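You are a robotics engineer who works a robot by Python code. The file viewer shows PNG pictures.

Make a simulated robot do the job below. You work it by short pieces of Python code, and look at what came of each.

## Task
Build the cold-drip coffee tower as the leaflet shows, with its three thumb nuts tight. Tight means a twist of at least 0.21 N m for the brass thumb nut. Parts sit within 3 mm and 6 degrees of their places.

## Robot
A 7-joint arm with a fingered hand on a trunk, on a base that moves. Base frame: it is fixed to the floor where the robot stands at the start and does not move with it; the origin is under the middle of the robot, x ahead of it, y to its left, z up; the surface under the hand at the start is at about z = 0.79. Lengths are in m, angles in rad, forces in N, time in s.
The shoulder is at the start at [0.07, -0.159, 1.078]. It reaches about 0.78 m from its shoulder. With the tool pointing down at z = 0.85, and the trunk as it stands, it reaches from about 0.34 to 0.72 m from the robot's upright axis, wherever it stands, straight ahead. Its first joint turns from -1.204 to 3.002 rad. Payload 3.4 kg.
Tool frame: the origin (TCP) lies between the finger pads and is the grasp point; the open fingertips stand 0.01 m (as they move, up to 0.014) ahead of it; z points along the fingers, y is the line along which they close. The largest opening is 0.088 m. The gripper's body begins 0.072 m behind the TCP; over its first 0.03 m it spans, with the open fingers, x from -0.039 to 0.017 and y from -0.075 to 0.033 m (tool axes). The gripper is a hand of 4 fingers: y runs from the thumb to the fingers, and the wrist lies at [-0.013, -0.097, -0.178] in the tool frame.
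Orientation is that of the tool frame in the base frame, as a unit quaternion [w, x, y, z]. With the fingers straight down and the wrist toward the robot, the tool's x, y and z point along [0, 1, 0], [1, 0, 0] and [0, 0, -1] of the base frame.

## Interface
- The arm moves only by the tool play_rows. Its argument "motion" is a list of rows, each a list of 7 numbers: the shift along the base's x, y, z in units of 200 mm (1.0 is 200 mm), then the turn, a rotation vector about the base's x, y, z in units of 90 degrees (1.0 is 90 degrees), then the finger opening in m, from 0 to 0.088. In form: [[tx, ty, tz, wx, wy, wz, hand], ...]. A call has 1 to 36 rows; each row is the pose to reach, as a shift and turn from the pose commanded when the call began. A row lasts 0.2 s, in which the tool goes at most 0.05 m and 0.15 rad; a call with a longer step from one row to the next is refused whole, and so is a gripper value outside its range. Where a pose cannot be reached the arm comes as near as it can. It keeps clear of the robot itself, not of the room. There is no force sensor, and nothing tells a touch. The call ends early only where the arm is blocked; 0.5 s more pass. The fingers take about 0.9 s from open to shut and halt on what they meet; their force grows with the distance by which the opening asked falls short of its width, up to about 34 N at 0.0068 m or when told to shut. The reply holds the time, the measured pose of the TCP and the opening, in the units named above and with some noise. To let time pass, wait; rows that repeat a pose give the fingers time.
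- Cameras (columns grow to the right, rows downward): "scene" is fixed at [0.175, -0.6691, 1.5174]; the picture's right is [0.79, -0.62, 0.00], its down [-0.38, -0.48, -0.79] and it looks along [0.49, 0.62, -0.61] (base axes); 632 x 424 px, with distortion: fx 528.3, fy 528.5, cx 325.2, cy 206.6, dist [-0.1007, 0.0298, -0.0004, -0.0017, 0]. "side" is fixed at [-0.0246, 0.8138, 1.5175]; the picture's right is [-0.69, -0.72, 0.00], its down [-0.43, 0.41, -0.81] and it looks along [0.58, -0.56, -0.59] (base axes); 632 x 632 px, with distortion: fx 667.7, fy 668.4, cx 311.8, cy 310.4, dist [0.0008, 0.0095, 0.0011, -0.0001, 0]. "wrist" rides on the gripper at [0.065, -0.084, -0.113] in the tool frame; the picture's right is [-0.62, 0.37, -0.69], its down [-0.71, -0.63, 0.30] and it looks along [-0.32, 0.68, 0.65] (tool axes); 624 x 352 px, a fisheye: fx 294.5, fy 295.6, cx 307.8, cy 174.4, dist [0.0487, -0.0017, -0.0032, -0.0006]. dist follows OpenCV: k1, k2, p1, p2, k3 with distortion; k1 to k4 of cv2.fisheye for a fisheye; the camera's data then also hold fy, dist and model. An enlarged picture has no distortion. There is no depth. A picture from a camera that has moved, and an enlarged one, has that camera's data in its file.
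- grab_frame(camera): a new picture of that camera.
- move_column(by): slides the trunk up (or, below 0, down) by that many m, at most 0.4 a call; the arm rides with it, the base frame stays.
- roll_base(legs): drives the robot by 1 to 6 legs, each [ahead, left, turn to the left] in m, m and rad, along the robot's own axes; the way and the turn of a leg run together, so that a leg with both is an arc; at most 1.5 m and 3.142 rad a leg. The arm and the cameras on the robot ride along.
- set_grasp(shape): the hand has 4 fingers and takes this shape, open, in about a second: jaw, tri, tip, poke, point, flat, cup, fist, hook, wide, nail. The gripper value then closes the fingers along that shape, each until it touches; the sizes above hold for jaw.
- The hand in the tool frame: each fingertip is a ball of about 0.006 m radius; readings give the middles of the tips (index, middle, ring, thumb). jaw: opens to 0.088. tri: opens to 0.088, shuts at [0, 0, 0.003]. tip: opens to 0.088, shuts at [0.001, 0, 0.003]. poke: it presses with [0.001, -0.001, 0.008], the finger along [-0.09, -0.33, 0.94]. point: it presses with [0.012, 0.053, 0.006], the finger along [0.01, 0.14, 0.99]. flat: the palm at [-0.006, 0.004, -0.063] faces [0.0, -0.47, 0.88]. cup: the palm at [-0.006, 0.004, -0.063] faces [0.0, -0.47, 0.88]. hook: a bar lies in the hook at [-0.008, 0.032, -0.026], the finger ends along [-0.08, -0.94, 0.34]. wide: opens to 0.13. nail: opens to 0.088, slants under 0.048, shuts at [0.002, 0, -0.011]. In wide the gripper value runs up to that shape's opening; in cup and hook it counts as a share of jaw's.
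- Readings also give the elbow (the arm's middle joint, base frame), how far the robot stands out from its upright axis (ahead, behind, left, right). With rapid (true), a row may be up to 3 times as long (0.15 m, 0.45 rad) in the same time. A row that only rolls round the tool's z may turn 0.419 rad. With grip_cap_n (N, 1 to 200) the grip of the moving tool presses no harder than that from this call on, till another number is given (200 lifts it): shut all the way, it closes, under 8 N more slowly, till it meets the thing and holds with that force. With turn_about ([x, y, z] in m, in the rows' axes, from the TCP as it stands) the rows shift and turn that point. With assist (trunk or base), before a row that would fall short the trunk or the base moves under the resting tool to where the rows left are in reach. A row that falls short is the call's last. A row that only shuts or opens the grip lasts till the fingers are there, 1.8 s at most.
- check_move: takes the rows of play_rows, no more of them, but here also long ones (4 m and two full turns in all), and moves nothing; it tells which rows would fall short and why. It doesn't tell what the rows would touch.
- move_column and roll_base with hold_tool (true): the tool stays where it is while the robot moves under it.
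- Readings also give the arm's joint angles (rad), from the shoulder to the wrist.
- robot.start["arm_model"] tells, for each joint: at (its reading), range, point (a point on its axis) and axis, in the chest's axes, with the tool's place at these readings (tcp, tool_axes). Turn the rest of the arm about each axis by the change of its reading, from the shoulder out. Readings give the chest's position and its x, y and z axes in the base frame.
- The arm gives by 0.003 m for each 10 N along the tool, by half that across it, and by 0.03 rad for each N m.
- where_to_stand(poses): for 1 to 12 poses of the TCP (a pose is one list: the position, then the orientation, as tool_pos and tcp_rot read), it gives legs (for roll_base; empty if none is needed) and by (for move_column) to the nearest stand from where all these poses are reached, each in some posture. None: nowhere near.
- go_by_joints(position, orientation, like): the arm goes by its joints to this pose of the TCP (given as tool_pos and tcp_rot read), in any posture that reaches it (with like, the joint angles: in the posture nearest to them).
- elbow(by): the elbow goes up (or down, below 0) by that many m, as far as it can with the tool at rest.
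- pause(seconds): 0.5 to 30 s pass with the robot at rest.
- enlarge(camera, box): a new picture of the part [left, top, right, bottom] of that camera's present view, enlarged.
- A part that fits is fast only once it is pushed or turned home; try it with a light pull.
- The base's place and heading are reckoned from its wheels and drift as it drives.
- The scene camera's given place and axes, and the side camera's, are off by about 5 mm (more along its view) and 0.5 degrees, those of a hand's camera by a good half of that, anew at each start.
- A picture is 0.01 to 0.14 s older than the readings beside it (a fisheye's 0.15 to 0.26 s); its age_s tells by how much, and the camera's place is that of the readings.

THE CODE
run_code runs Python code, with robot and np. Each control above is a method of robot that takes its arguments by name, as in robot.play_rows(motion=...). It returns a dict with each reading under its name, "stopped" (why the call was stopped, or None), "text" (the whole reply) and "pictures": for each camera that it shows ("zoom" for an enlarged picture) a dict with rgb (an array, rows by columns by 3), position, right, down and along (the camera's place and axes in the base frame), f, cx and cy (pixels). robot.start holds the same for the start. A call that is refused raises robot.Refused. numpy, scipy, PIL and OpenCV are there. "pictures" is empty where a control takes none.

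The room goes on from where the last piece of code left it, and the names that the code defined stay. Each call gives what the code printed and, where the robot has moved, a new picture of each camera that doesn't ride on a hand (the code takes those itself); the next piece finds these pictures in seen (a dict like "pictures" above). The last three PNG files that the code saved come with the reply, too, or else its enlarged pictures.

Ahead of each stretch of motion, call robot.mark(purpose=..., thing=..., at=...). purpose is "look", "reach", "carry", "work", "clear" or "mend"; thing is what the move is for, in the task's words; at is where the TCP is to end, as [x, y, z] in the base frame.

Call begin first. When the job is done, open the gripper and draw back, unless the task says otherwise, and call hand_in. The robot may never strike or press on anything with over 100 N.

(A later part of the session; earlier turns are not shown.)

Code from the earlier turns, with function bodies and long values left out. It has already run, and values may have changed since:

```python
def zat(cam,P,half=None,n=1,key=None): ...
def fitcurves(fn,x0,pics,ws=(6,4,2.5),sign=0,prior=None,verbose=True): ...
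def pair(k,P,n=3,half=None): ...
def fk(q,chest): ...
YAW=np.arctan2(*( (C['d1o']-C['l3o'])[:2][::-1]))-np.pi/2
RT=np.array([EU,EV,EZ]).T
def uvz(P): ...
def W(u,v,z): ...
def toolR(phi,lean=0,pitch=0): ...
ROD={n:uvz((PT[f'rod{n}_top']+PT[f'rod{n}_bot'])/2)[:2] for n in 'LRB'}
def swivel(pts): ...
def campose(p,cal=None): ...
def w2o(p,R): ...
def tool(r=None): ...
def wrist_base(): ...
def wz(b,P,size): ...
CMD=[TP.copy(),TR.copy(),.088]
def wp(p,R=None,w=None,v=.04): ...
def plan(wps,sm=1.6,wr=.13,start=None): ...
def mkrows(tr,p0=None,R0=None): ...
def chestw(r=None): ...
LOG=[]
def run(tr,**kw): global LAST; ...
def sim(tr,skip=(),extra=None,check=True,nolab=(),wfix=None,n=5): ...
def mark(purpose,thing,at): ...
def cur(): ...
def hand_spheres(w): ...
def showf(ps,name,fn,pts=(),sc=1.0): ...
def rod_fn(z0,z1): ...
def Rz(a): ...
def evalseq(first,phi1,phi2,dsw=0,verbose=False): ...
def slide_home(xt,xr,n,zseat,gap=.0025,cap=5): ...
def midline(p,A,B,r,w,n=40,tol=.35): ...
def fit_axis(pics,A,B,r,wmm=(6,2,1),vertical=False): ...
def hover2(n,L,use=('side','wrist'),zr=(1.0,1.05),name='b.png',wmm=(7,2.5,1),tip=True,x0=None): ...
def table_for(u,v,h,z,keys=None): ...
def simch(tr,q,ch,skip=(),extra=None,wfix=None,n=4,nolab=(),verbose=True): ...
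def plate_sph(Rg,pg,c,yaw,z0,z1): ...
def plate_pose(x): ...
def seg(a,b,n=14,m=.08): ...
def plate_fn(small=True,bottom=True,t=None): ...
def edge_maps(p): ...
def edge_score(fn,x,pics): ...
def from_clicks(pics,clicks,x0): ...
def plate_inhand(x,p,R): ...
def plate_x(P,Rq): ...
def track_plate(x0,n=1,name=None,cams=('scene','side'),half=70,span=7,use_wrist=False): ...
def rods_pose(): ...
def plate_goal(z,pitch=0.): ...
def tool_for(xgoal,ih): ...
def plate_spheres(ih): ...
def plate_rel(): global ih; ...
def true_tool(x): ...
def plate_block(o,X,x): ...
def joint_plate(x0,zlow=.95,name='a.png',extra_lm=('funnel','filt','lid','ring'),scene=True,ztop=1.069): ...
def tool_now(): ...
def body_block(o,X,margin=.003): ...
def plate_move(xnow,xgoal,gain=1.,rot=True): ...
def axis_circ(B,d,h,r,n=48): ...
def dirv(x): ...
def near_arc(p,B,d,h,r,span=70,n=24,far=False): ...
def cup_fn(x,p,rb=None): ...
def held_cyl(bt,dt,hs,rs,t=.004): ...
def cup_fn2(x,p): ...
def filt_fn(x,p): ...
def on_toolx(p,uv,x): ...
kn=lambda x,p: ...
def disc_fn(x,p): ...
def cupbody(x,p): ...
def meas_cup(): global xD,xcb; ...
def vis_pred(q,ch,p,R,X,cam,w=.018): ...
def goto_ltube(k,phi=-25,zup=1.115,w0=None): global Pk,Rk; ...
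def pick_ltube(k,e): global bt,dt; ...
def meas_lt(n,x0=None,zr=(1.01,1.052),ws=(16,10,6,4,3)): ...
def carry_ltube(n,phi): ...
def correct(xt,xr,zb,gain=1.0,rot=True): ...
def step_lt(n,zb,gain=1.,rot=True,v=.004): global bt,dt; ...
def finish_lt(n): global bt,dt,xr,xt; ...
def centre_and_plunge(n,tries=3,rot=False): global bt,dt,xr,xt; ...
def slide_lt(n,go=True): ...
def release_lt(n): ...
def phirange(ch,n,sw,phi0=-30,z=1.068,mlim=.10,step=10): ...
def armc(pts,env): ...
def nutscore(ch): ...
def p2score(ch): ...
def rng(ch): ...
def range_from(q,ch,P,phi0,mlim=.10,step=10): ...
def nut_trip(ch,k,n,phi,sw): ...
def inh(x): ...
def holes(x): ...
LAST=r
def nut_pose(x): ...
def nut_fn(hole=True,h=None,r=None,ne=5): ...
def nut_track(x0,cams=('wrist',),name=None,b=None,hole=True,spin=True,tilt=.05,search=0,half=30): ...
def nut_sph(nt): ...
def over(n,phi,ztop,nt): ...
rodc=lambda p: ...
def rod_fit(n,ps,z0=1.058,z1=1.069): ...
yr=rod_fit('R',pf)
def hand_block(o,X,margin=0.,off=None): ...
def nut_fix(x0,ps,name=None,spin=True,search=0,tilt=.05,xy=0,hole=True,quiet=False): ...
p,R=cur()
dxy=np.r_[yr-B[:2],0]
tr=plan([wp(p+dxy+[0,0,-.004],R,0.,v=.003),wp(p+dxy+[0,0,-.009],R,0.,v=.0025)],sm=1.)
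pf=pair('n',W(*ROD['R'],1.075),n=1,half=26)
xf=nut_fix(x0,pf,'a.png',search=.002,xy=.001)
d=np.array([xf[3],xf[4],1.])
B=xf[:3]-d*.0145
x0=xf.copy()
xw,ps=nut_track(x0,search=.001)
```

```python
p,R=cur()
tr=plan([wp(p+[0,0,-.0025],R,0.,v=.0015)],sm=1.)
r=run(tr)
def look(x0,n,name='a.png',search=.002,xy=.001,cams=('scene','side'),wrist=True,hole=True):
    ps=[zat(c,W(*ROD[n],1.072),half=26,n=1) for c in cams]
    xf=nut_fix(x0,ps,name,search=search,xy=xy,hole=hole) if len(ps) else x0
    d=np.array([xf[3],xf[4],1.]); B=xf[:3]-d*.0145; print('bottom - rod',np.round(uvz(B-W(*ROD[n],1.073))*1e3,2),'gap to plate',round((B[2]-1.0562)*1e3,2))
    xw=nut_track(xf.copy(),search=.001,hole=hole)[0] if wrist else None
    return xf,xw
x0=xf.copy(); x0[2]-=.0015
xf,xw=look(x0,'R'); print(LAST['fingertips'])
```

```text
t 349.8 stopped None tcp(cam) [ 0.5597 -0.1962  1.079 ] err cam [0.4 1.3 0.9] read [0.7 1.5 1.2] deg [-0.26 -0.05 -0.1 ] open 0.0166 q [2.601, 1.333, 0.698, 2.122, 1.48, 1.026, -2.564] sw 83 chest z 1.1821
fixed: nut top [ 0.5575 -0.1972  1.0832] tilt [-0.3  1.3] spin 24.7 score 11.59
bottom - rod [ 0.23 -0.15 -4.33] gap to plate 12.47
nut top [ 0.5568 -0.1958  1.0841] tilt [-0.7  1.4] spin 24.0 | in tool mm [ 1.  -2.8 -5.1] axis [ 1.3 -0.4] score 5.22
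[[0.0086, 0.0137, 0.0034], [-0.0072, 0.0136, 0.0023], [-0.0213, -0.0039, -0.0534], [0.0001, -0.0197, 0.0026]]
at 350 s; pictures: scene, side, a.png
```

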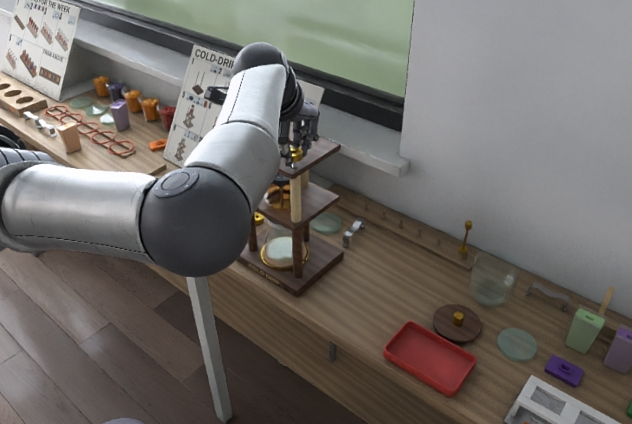

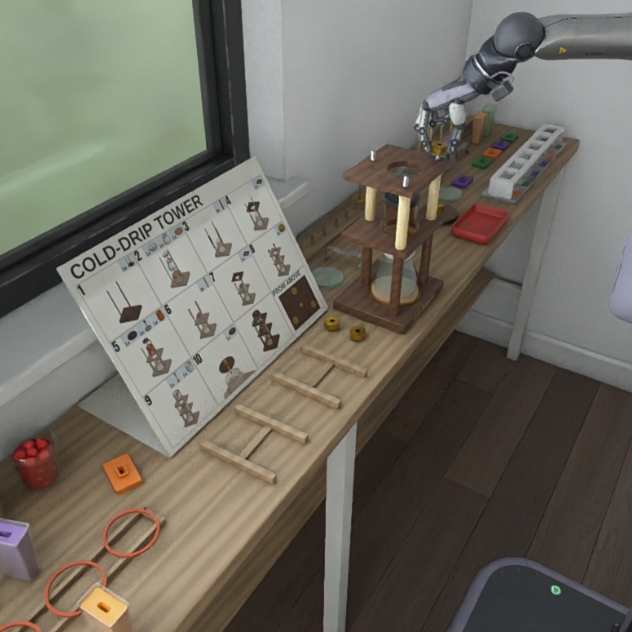

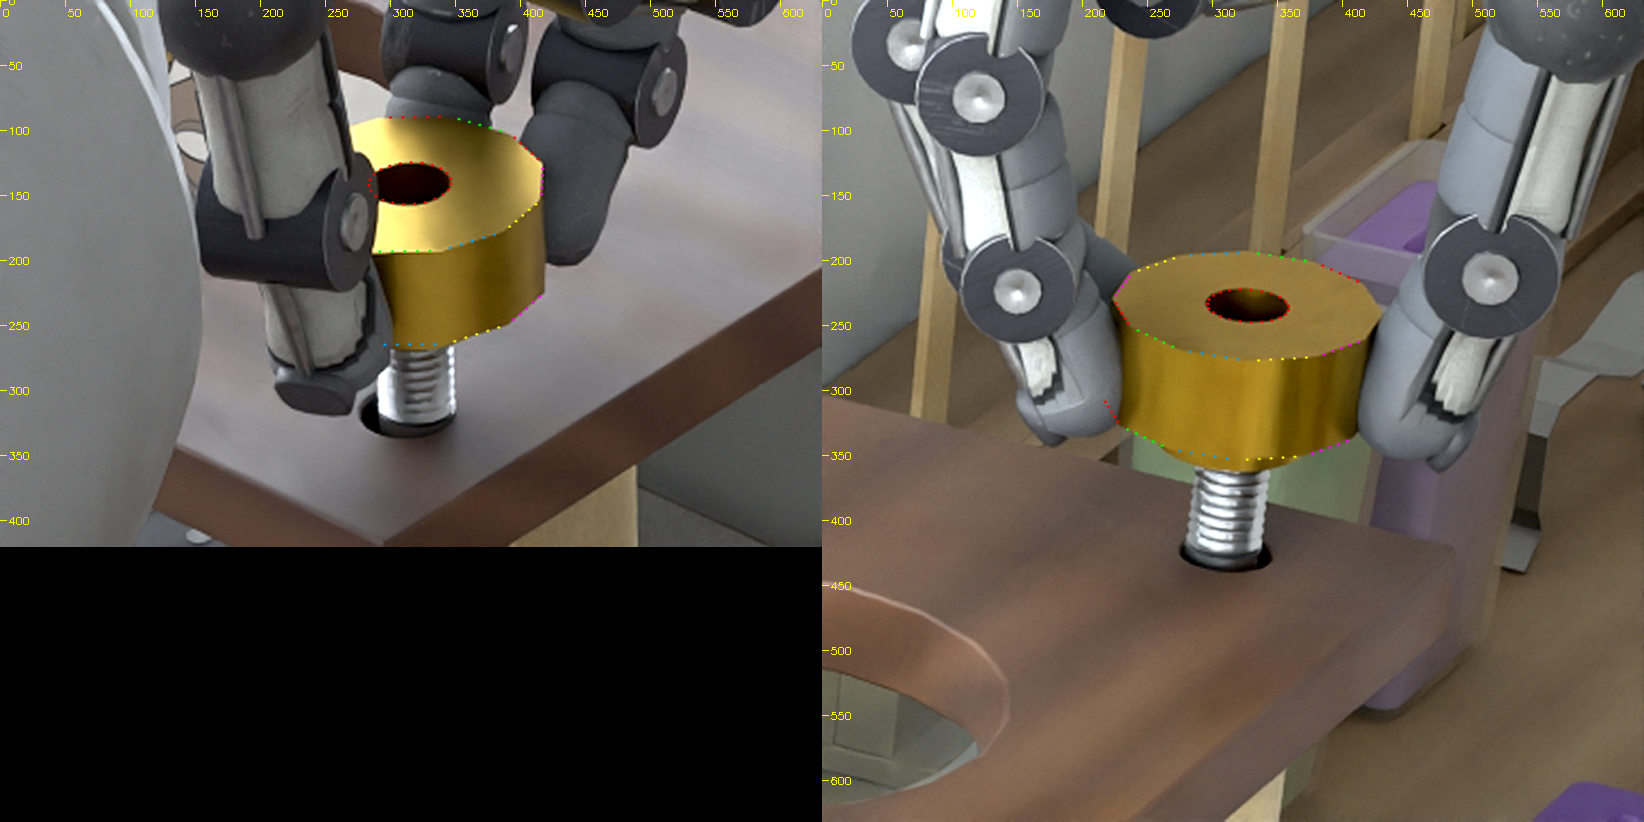

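```python
p,R=cur()
tr=plan([wp(p+[0,0,-.0025],R,0.,v=.0015)],sm=1.)
r=run(tr)
x0=xf.copy(); x0[2]-=.001
xf,xw=look(x0,'R'); print(LAST['fingertips'])
```

```text
t 350.7 stopped None tcp(cam) [ 0.5601 -0.1956  1.0754] err cam [ 0.7  1.9 -0.2] read [0.  0.8 1. ] deg [-0.22 -0.02 -0.15] open 0.0166 q [2.599, 1.339, 0.695, 2.122, 1.473, 1.023, -2.566] sw 84 chest z 1.1821
fixed: nut top [ 0.5572 -0.1983  1.0802] tilt [0.  0.4] spin 24.4 score 11.63
bottom - rod [-0.16 -1.   -7.27] gap to plate 9.53
nut top [ 0.5578 -0.1955  1.0796] tilt [-0.3 -0. ] spin 24.5 | in tool mm [ 0.5 -2.2 -4.3] axis [-0.2 -0.3] score 5.24
[[0.0086, 0.0137, 0.0034], [-0.0072, 0.0136, 0.0023], [-0.0213, -0.0039, -0.0534], [0.0001, -0.0197, 0.0026]]
at 351 s; pictures: scene, side, a.png
```

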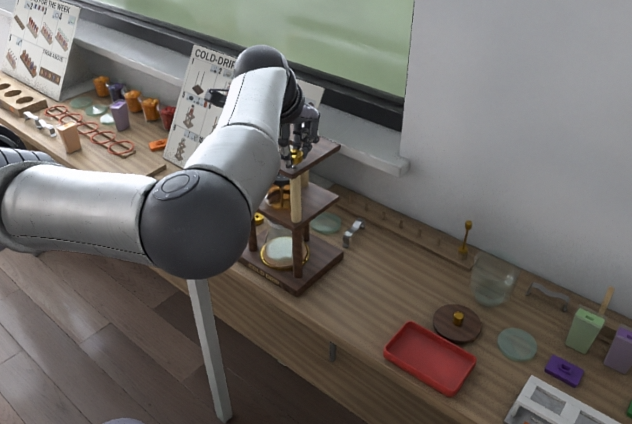

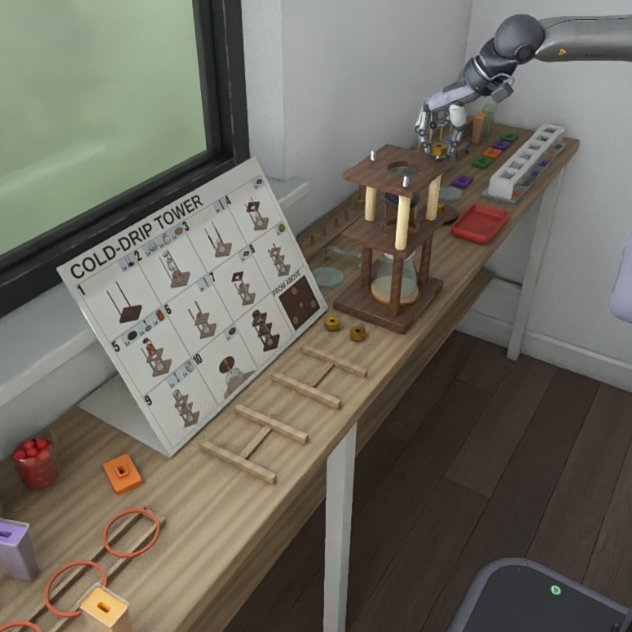

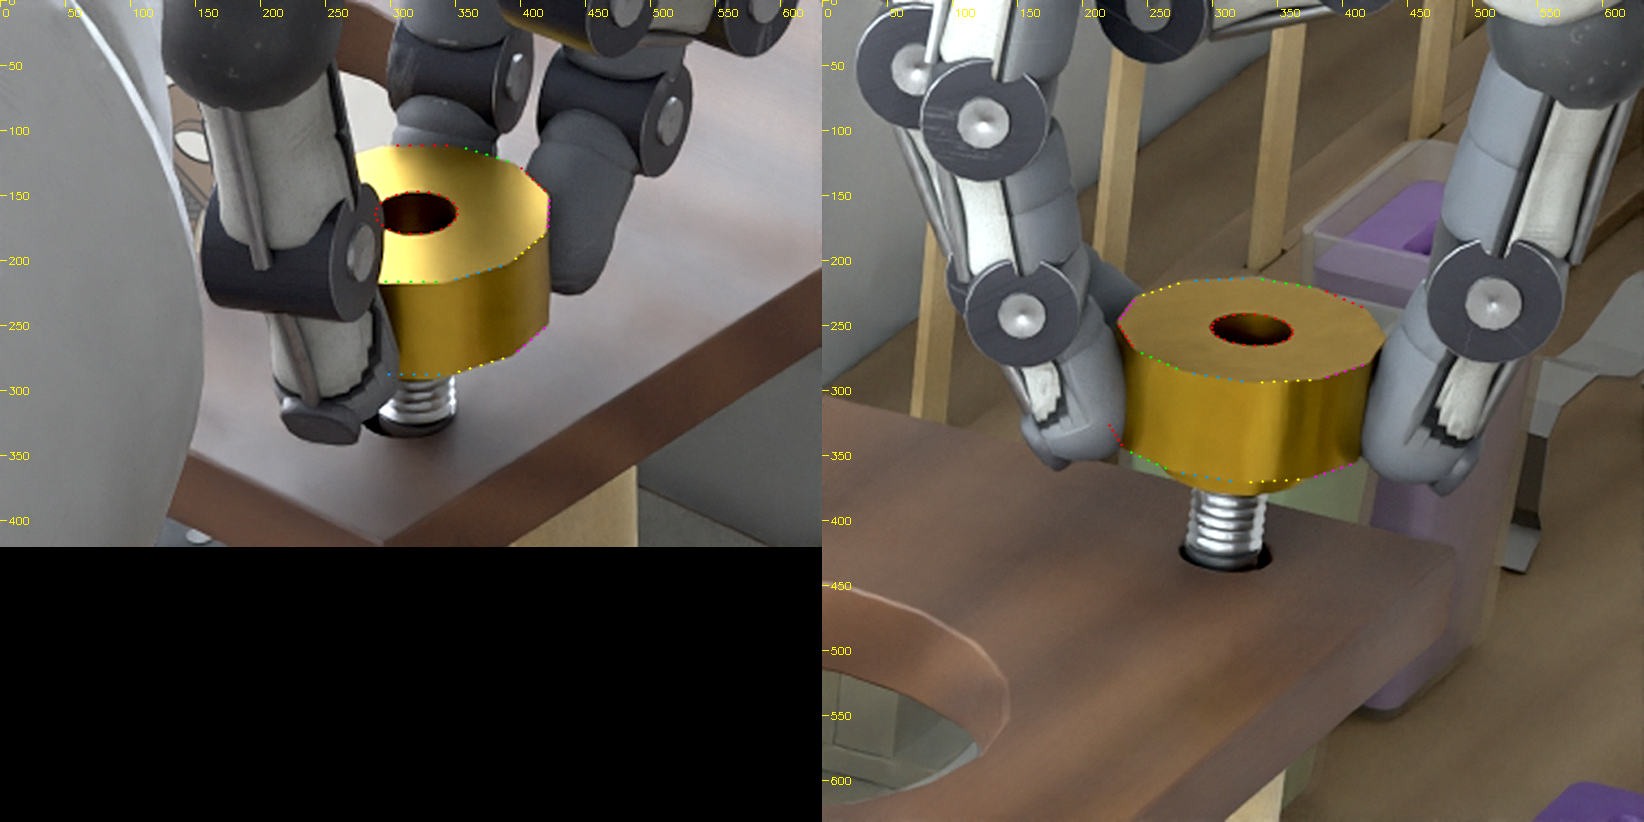

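```python
p,R=cur()
tr=plan([wp(p+W(0,.0005,-.004),R,0.,v=.002)],sm=1.)
r=run(tr)
x0=xf.copy(); x0[2]-=.002
xf,xw=look(x0,'R',search=.003); print(LAST['fingertips'])
```

```text
t 351.8 stopped None tcp(cam) [ 0.5611 -0.1965  1.0715] err cam [ 1.8  0.5 -0.1] read [0.6 1.  0.7] deg [-0.24 -0.07 -0.03] open 0.0165 q [2.59, 1.337, 0.689, 2.126, 1.464, 1.012, -2.559] sw 83 chest z 1.182
fixed: nut top [ 0.5575 -0.1977  1.0767] tilt [0.1 0.4] spin 24.4 score 11.35
bottom - rod [  0.16  -0.47 -10.77] gap to plate 6.03
nut top [ 0.5585 -0.1963  1.0761] tilt [-0.1  0.6] spin 25.0 | in tool mm [ 0.7 -2.5 -4.6] axis [0.3 0. ] score 5.2
[[0.0086, 0.0137, 0.0034], [-0.0072, 0.0136, 0.0023], [-0.0213, -0.0039, -0.0534], [-0.0001, -0.02, 0.0028]]
at 352 s; pictures: scene, side, a.png
```

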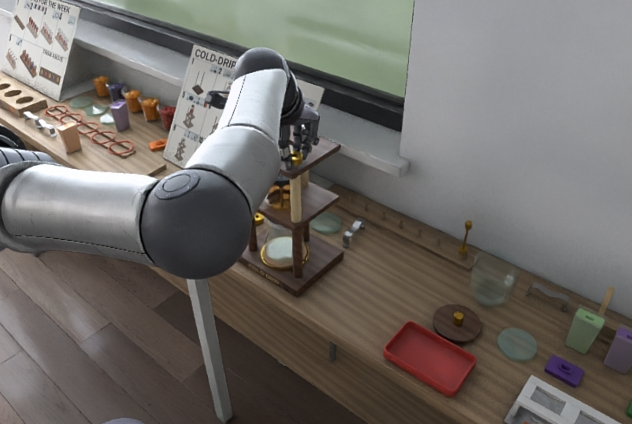

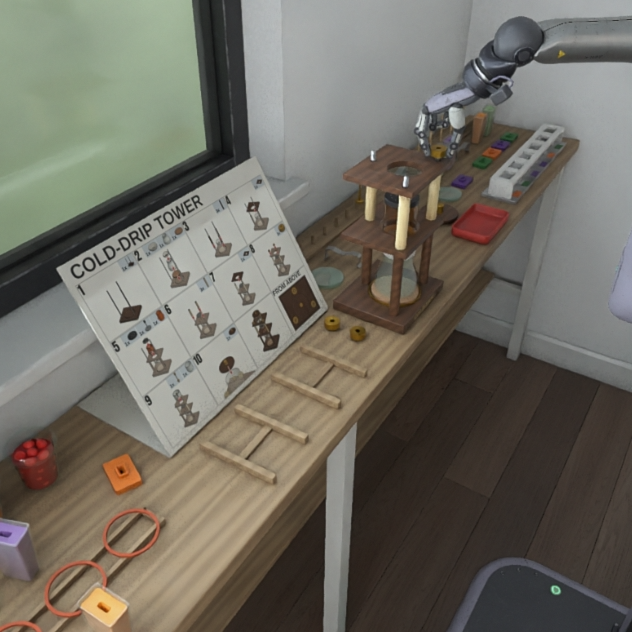

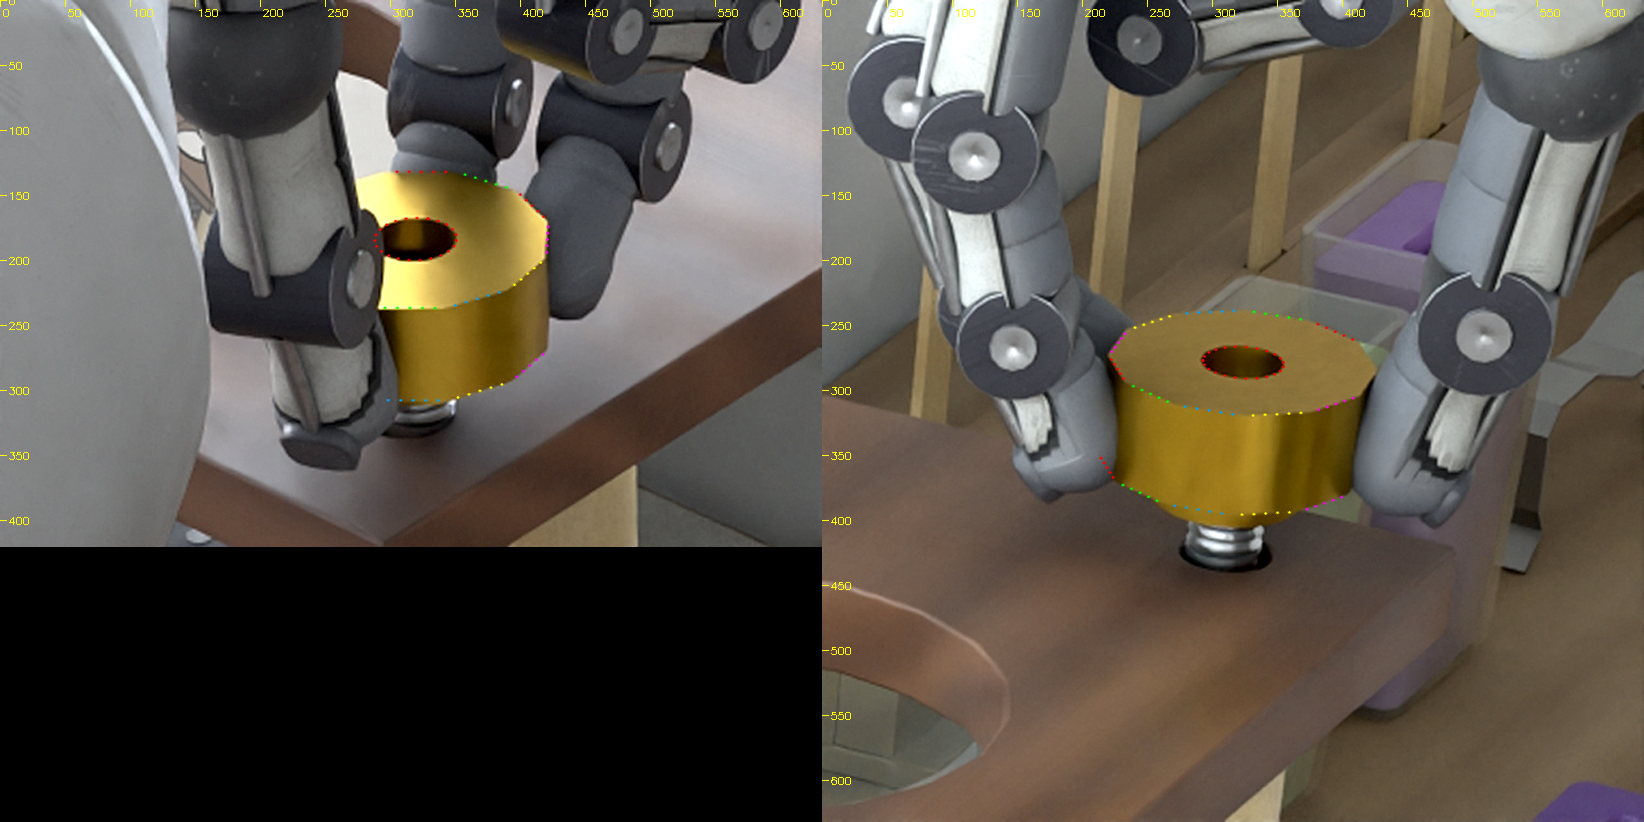

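```python
p,R=cur()
tr=plan([wp(p+W(0,.0003,-.0035),R,0.,v=.002)],sm=1.)
r=run(tr)
x0=xf.copy(); x0[2]-=.002
xf,xw=look(x0,'R',search=.003); print(LAST['fingertips'])
```

```text
t 352.9 stopped None tcp(cam) [ 0.5594 -0.1957  1.0708] err cam [0.  1.  2.7] read [0.2 0.9 2.9] deg [-0.17 -0.22 -0.12] open 0.0185 q [2.588, 1.34, 0.686, 2.129, 1.454, 1.009, -2.555] sw 83 chest z 1.1839
fixed: nut top [ 0.5572 -0.1976  1.0759] tilt [ 0.1 -0.1] spin 24.1 score 11.49
bottom - rod [ -0.19  -0.24 -11.6 ] gap to plate 5.2
nut top [ 0.5569 -0.1958  1.0763] tilt [-0.1  0. ] spin 24.5 | in tool mm [ 0.4 -2.5 -5.5] axis [-0.2  0.1] score 5.05
[[0.0086, 0.0137, 0.0034], [-0.0072, 0.0136, 0.0023], [-0.0212, -0.0035, -0.0525], [0.0007, -0.0189, 0.0031]]
at 353 s; pictures: scene, side, a.png
```

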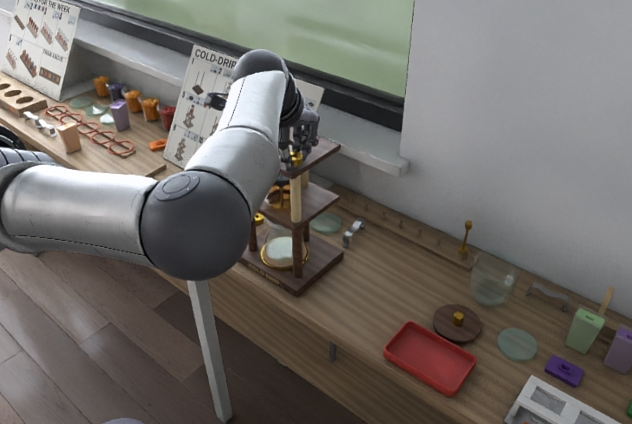

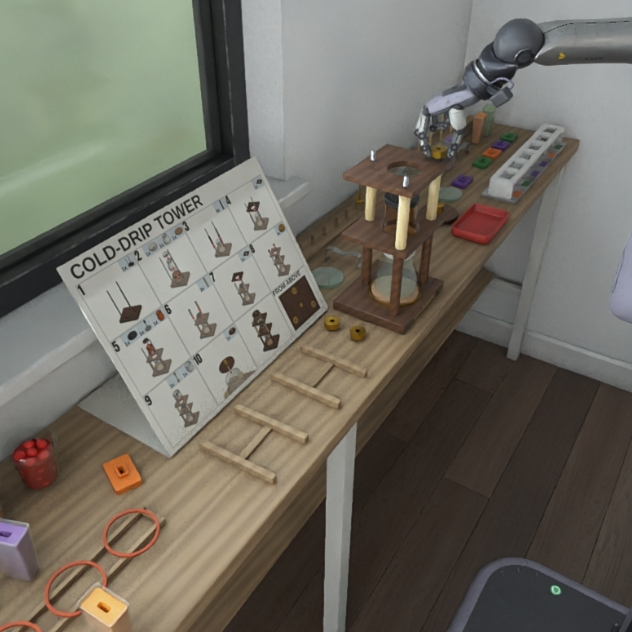

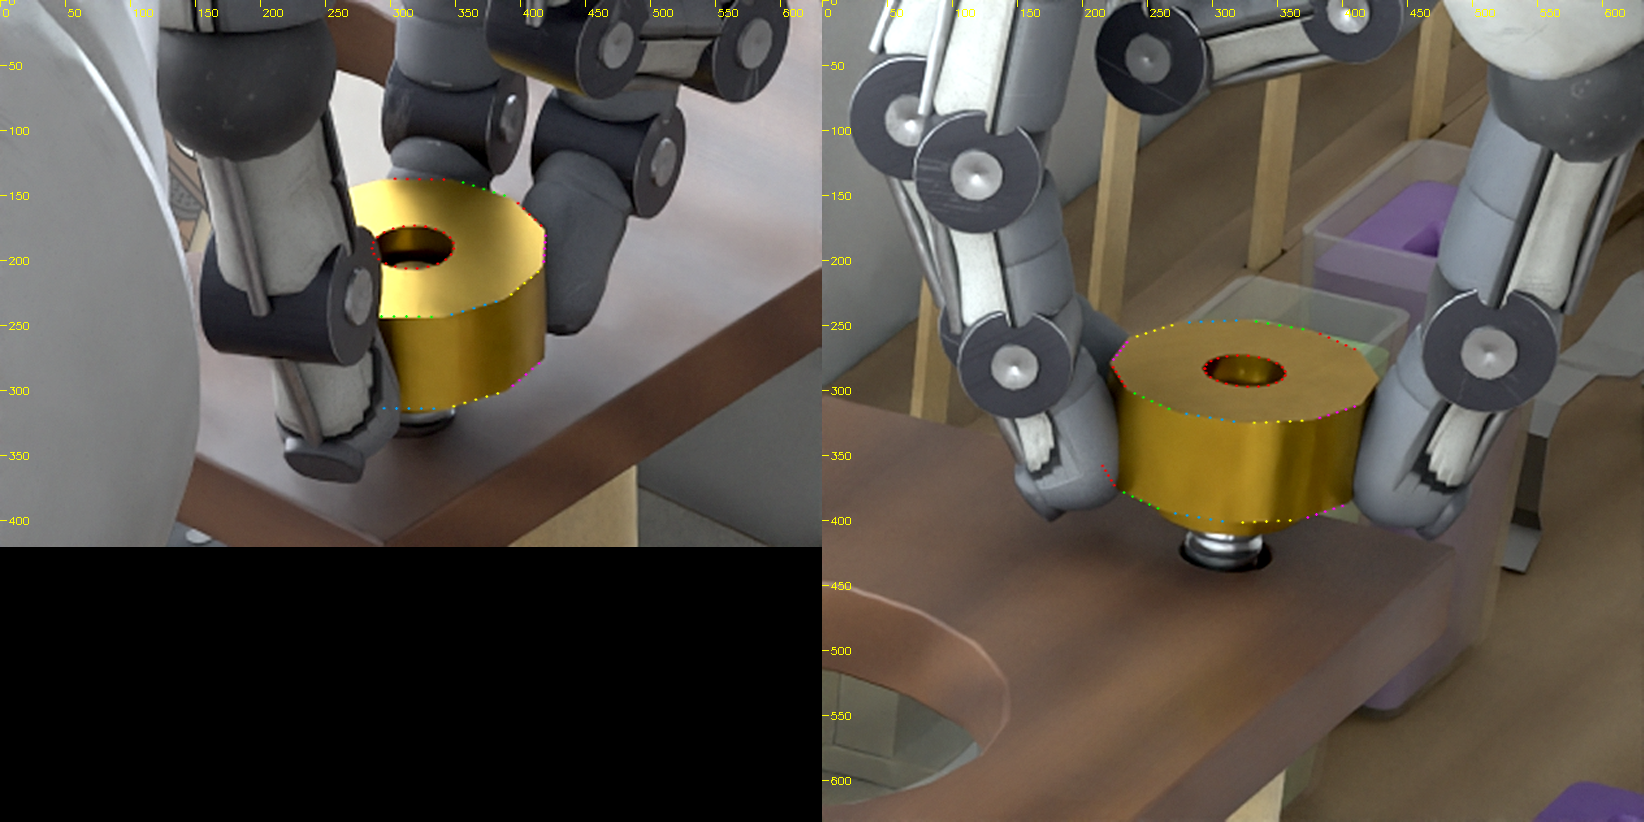

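```python
def phi_of(R): y=R[:,1]@RT; return float(np.degrees(np.arctan2(y[1],y[0])))
def stroke_tr(C,ph0,ph1,z0,z1,w,nt,step=8.,corr=None,ease=True):
    """rows that turn the hand about the upright axis through C (world xy); z is the TCP's"""
    n=int(np.ceil(abs(ph1-ph0)/step))+(1 if ease else 0); s=np.ones(n)
    if ease and n>2: s[0]=s[-1]=.5
    s=np.cumsum(s)/s.sum(); tr=[]
    for t in s:
        ph=ph0+(ph1-ph0)*t; R=toolR(ph); p=np.r_[C[:2],0]-R@np.r_[nt[:2],0]; p[2]=z0+(z1-z0)*t
        if corr is not None: p=p+corr(ph)
        tr.append((p,R,w))
    return tr
p,R=cur(); ntn=np.array([.0004,-.0025,0]); Cc=p+R@ntn; print(uvz(Cc),phi_of(R))
for end in(-120,-140,-160,-180):
    tr=stroke_tr(Cc,12,end,p[2]+.001,p[2]+.001,0.,ntn); print(end); sim(tr,skip=('rodR','plate2','uR'),wfix=.028,n=2)
```

```text
[ 0.5568 -0.1968  1.0681] 11.999999999999934
-120
18 rows; hand [(0.057, 'cup', 'index', 0), (0.0679, 'rodB', 'index', 0)] arm (0.13, 'rodL', 13) q [ 2.27  0.61  0.77  1.62  1.92  1.86 -0.36] sw 54 e 0.0002 limit margin 0.15 (6, 17)
check: every row is in reach
-140
20 rows; hand [(0.0571, 'cup', 'index', 0), (0.0679, 'rodB', 'index', 0)] arm (0.13, 'rodL', 13) q [ 2.22  0.58  0.76  1.46  2.09  1.92 -0.13] sw 53 e 0.0002 limit margin 0.09 (6, 19)
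check: every row is in reach
-160
23 rows; hand [(0.057, 'cup', 'index', 0), (0.0679, 'rodB', 'index', 0)] arm (0.129, 'rodB', 20) q [2.18 0.57 0.75 1.33 2.26 1.94 0.12] sw 52 e 0.0002 limit margin 0.06 (6, 22)
check: every row is in reach
-180
25 rows; hand [(0.0571, 'cup', 'index', 0), (0.0679, 'rodB', 'index', 0)] arm (0.129, 'rodB', 20) q [2.16 0.6  0.73 1.25 2.43 1.93 0.38] sw 52 e 0.0003 limit margin 0.06 (6, 21)
check: would fall short: row 24, 25 (row 24: joint 7 at its end (1 is at the shoulder); short by 0.001 m and 2.705 rad; another posture of the arm reaches the last pose; with assist the robot looks for a place from which the rows are in reach)
at 353 s; pictures: scene, side
```

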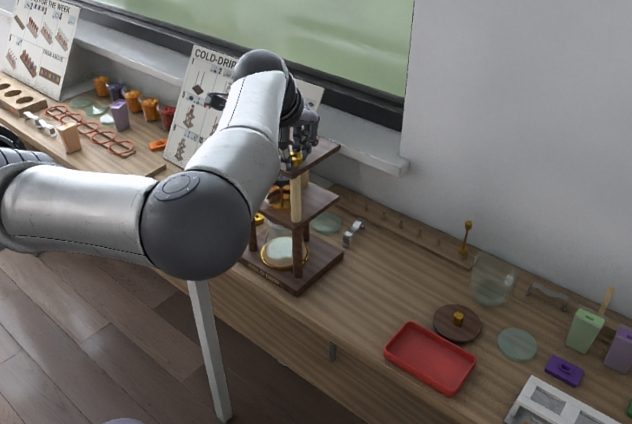

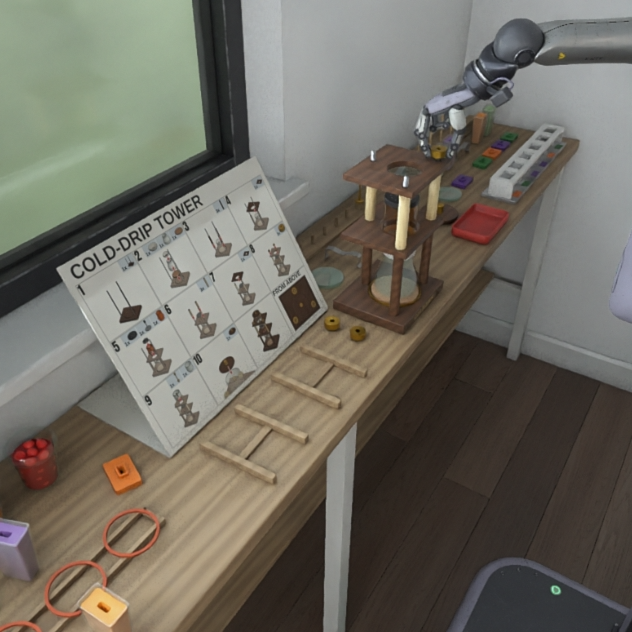

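```python
p,R=cur(); zc=p[2]+.001
mark('work','brass thumb nut',np.r_[Cc[:2],1.066])
tr=stroke_tr(Cc,12,-60,zc,zc,0.,ntn)
r=run(tr)
x0=xf.copy(); x0[5]-=np.radians(72); x0[2]-=.0003
xf,xw=look(x0,'R',search=.0015); print(LAST['fingertips'])
x,ps=track_plate(plate_goal(1.0562),span=1); holes(x)
```

```text
t 355.5 stopped None tcp(cam) [ 0.5566 -0.1964  1.0707] err cam [-1.1  2.8  1.6] read [-1.6  2.1  1.2] deg [-0.03 -0.09 -0.12] open 0.0188 q [2.461, 0.867, 0.742, 2.068, 1.422, 1.548, -1.091] sw 61 chest z 1.1837
fixed: nut top [ 0.5571 -0.1975  1.0756] tilt [-0.9 -0.3] spin 15.6 score 10.4
bottom - rod [  0.02  -0.08 -11.93] gap to plate 4.87
nut top [ 0.556  -0.1936  1.0763] tilt [-0.3  0.4] spin 14.5 | in tool mm [ 0.8 -2.7 -5.6] axis [ 0.  -0.4] score 5.08
[[0.0086, 0.0137, 0.0034], [-0.0072, 0.0136, 0.0023], [-0.0209, -0.0035, -0.0537], [0.0007, -0.0189, 0.0031]]
plate [ 0.5864 -0.1366  1.0563] yaw,roll,pitch [0.03 0.15 0.  ] score 22.1
hole bottom - rod top {'L': [0.2, 0.8, -26.3], 'R': [-0.9, 0.7, -26.7], 'B': [-0.6, 0.2, -26.5]}
at 356 s; pictures: scene, side, a.png
```

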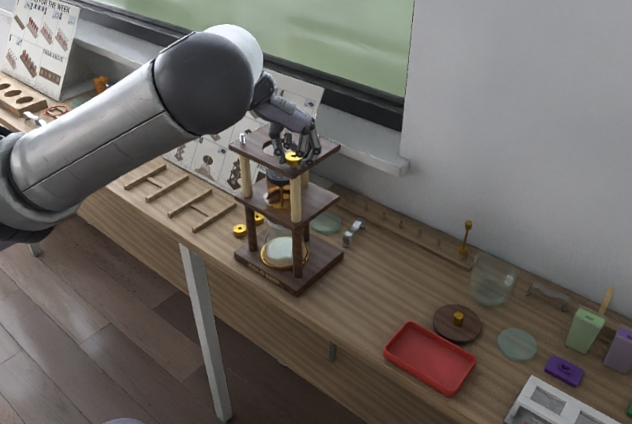

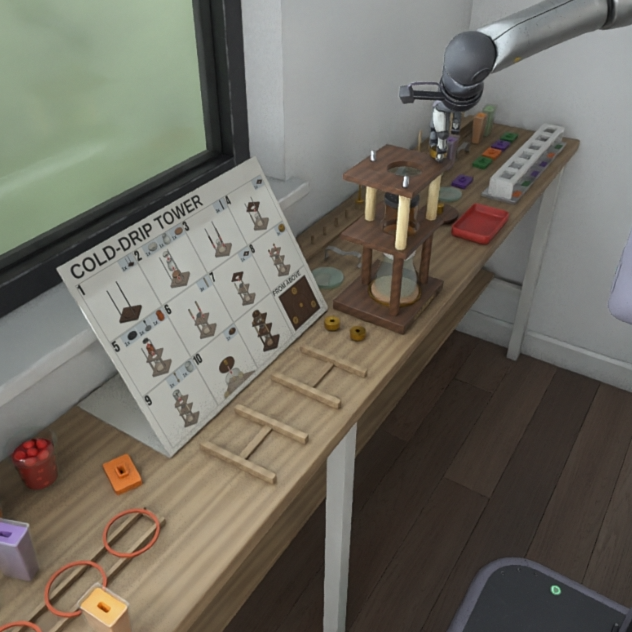

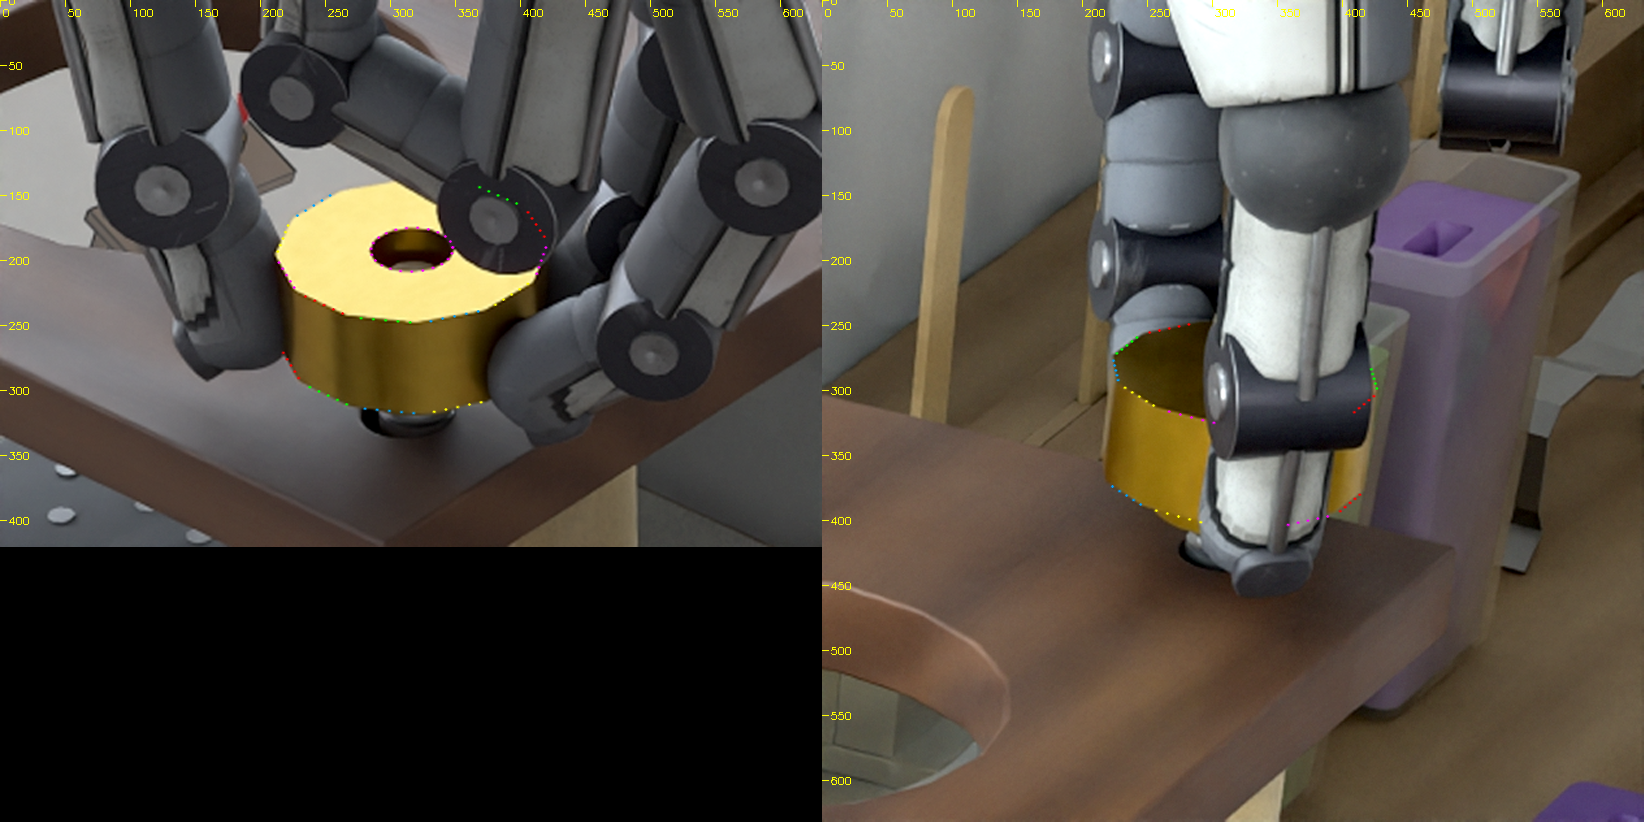

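```python
tr=stroke_tr(Cc,-60,-155,zc,zc,0.,ntn)
ok=sim(tr,skip=('rodR','plate2','uR'),wfix=.028,n=2)
if ok:
    r=run(tr)
    x0=xf.copy(); x0[5]-=np.radians(95); x0[2]-=.0004
    xf,xw=look(x0,'R',search=.0015); print(LAST['fingertips'])
```

```text
13 rows; hand [(0.0573, 'cup', 'thumb', 6), (0.0729, 'rodB', 'thumb', 10)] arm (0.129, 'rodB', 11) q [2.19 0.57 0.75 1.36 2.22 1.94 0.06] sw 52 e 0.0002 limit margin 0.07 (6, 12)
check: every row is in reach
t 358.6 stopped None tcp(cam) [ 0.5552 -0.1941  1.0698] err cam [0.8 3.4 0.7] read [1.9 2.2 1.7] deg [ 0.3   0.09 -0.03] open 0.0183 q [2.279, 0.475, 0.567, 1.367, 2.351, 1.854, -0.021] sw 42 chest z 1.1848
fixed: nut top [ 0.5572 -0.1976  1.0754] tilt [-0.1 -0.1] spin 9.2 score 10.55
bottom - rod [ -0.09  -0.23 -12.13] gap to plate 4.67
nut top [ 0.5577 -0.1971  1.0757] tilt [0.6 2.8] spin 6.1 | in tool mm [ 3.8 -1.  -5.9] axis [-2.6 -1.8] score 2.0
[[0.0084, 0.0136, 0.0027], [-0.0071, 0.0124, 0.0028], [-0.0204, -0.0037, -0.0542], [0.0003, -0.0203, 0.0033]]
at 359 s; pictures: scene, side, a.png
```

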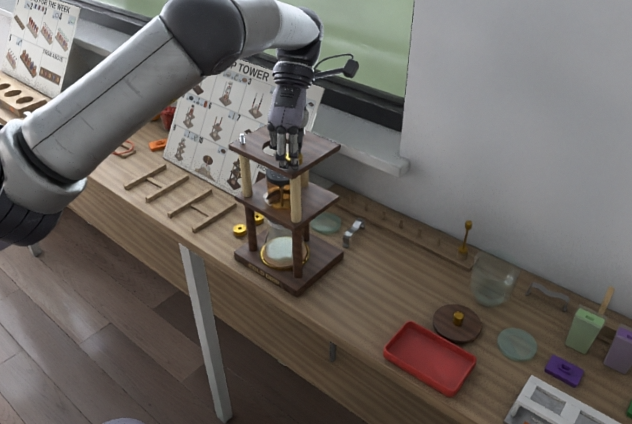

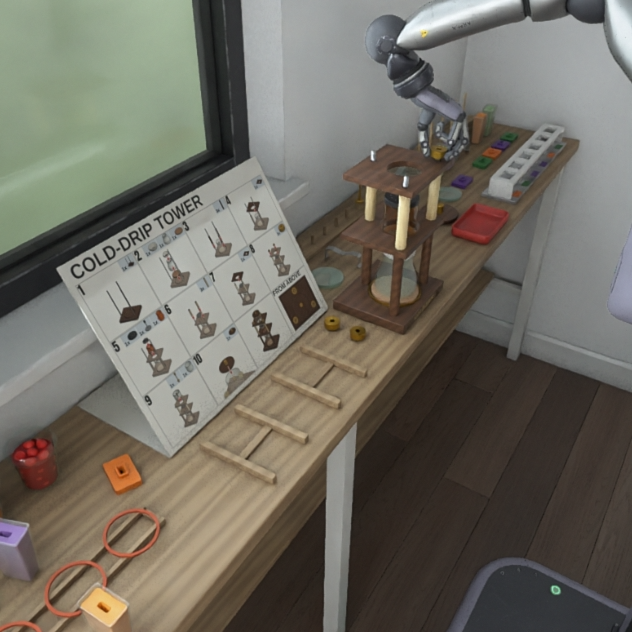

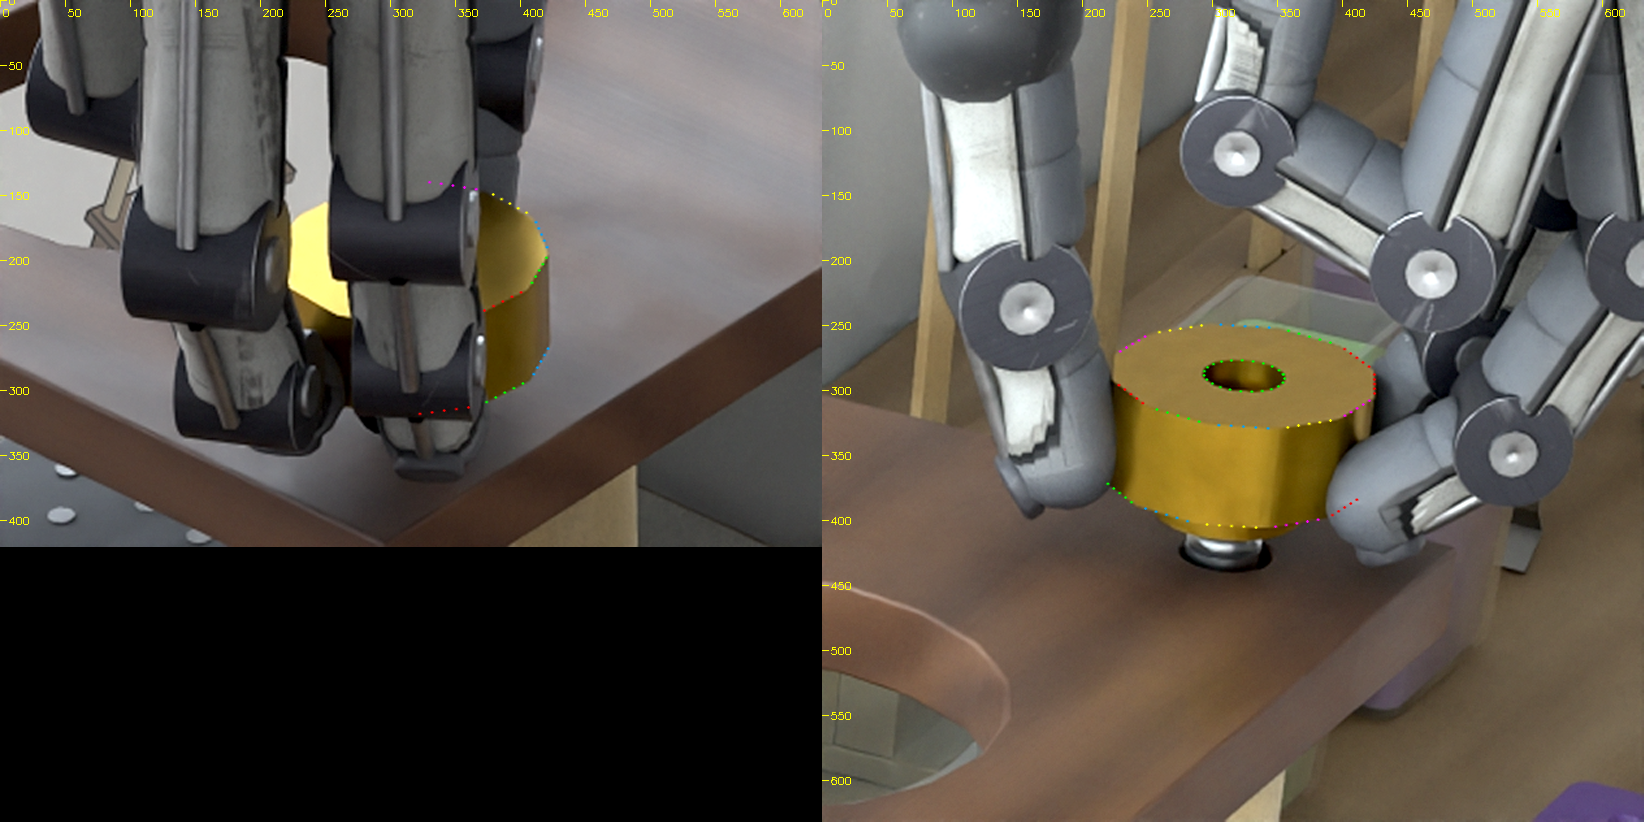

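```python
def mkrows_u(tr):
    rows=mkrows(tr); prev=np.zeros(3)
    for r_ in rows:
        v=np.array(r_[3:6]); n=np.linalg.norm(v)
        if n>1e-6:
            c=[v,v/n*(n-4)]; v=min(c,key=lambda a:np.linalg.norm(a-prev))
        r_[3:6]=[float(a) for a in v]; prev=v
    return rows
def runq(tr,**kw):
    """like run, without taking a picture"""
    global LAST
    r=robot.play_rows(motion=mkrows_u(tr),**kw); LAST=r
    CMD[0],CMD[1]=w2o(tr[-1][0],tr[-1][1]); CMD[2]=tr[-1][2]; LOG.append(({k:v for k,v in r.items() if k!='pictures'},[np.copy(x) for x in CMD]))
    p,R=tool(r); cp,cR=cur(); bad=bool(r['stopped'] or 'short' in r['text'])
    print('t',r['time'],'phi',round(phi_of(R),1),'read err',np.round(uvz(p-cp)*1e3,1),'open',r['opening'],'q',np.round(r['joint angles'],2),'sw',round(swivel(fk(np.array(r['joint angles']),chestw(r))[2])))
    if bad: print('!!',r['text'])
    return not bad
def reach_ok(tr):
    r=robot.check_move(motion=mkrows_u(tr)); ok='would fall short' not in r
    if not ok: print(r['text'].split('fingertips')[0])
    return ok
def nut_in_tool(ztop,nt0,spin0,name=None,hole=True):
    """hand camera only; searches +-4 mm round nt0"""
    bb=wrist_base(); pt,Rt=tool_now(); P0=pt+Rt@nt0; z=wz(bb,P0-[0,0,.004],.027); x0=np.r_[P0,0,0,spin0]
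    y=nut_fix(x0,[z],name,search=.001,xy=.004,tilt=.01,hole=hole,quiet=True); t=(y[:3]-pt)@Rt
    print('  nut in tool',np.round(t*1e3,1),'spin',round(float(np.degrees(y[5]-YAW))%30,1),'top z',round(float(y[2]),4)); return t,y
p,R=cur()
runq([(p,R,.044)])
t,y=nut_in_tool(xf[2],np.array([.001,-.002,-.006]),xf[5],'a.png')
zc=xf[2]-.003
tr=stroke_tr(Cc,-155,20,zc,zc,.044,ntn,step=15.)
if reach_ok(tr):
    try: runq(tr)
    except robot.Refused as ex: print('refused',ex)
    t,y=nut_in_tool(xf[2],np.array([.0004,-.0025,-.003]),xf[5],'b.png')
```

```text
t 359.8 phi -154.9 read err [0.7 1.2 0.1] open 0.0432 q [ 2.28  0.48  0.57  1.37  2.35  1.85 -0.02] sw 42
  nut in tool [-0.5 -4.5 -6.2] spin 8.9 top z 1.0751
t 363.0 phi 20.2 read err [0.8 0.6 0.7] open 0.0434 q [ 2.66  1.34  0.62  2.08  1.6   0.95 -2.79] sw 83
  nut in tool [ 0.3 -3.1 -3.3] spin 10.2 top z 1.0754
at 363 s; pictures: scene, side, a.png, b.png
```

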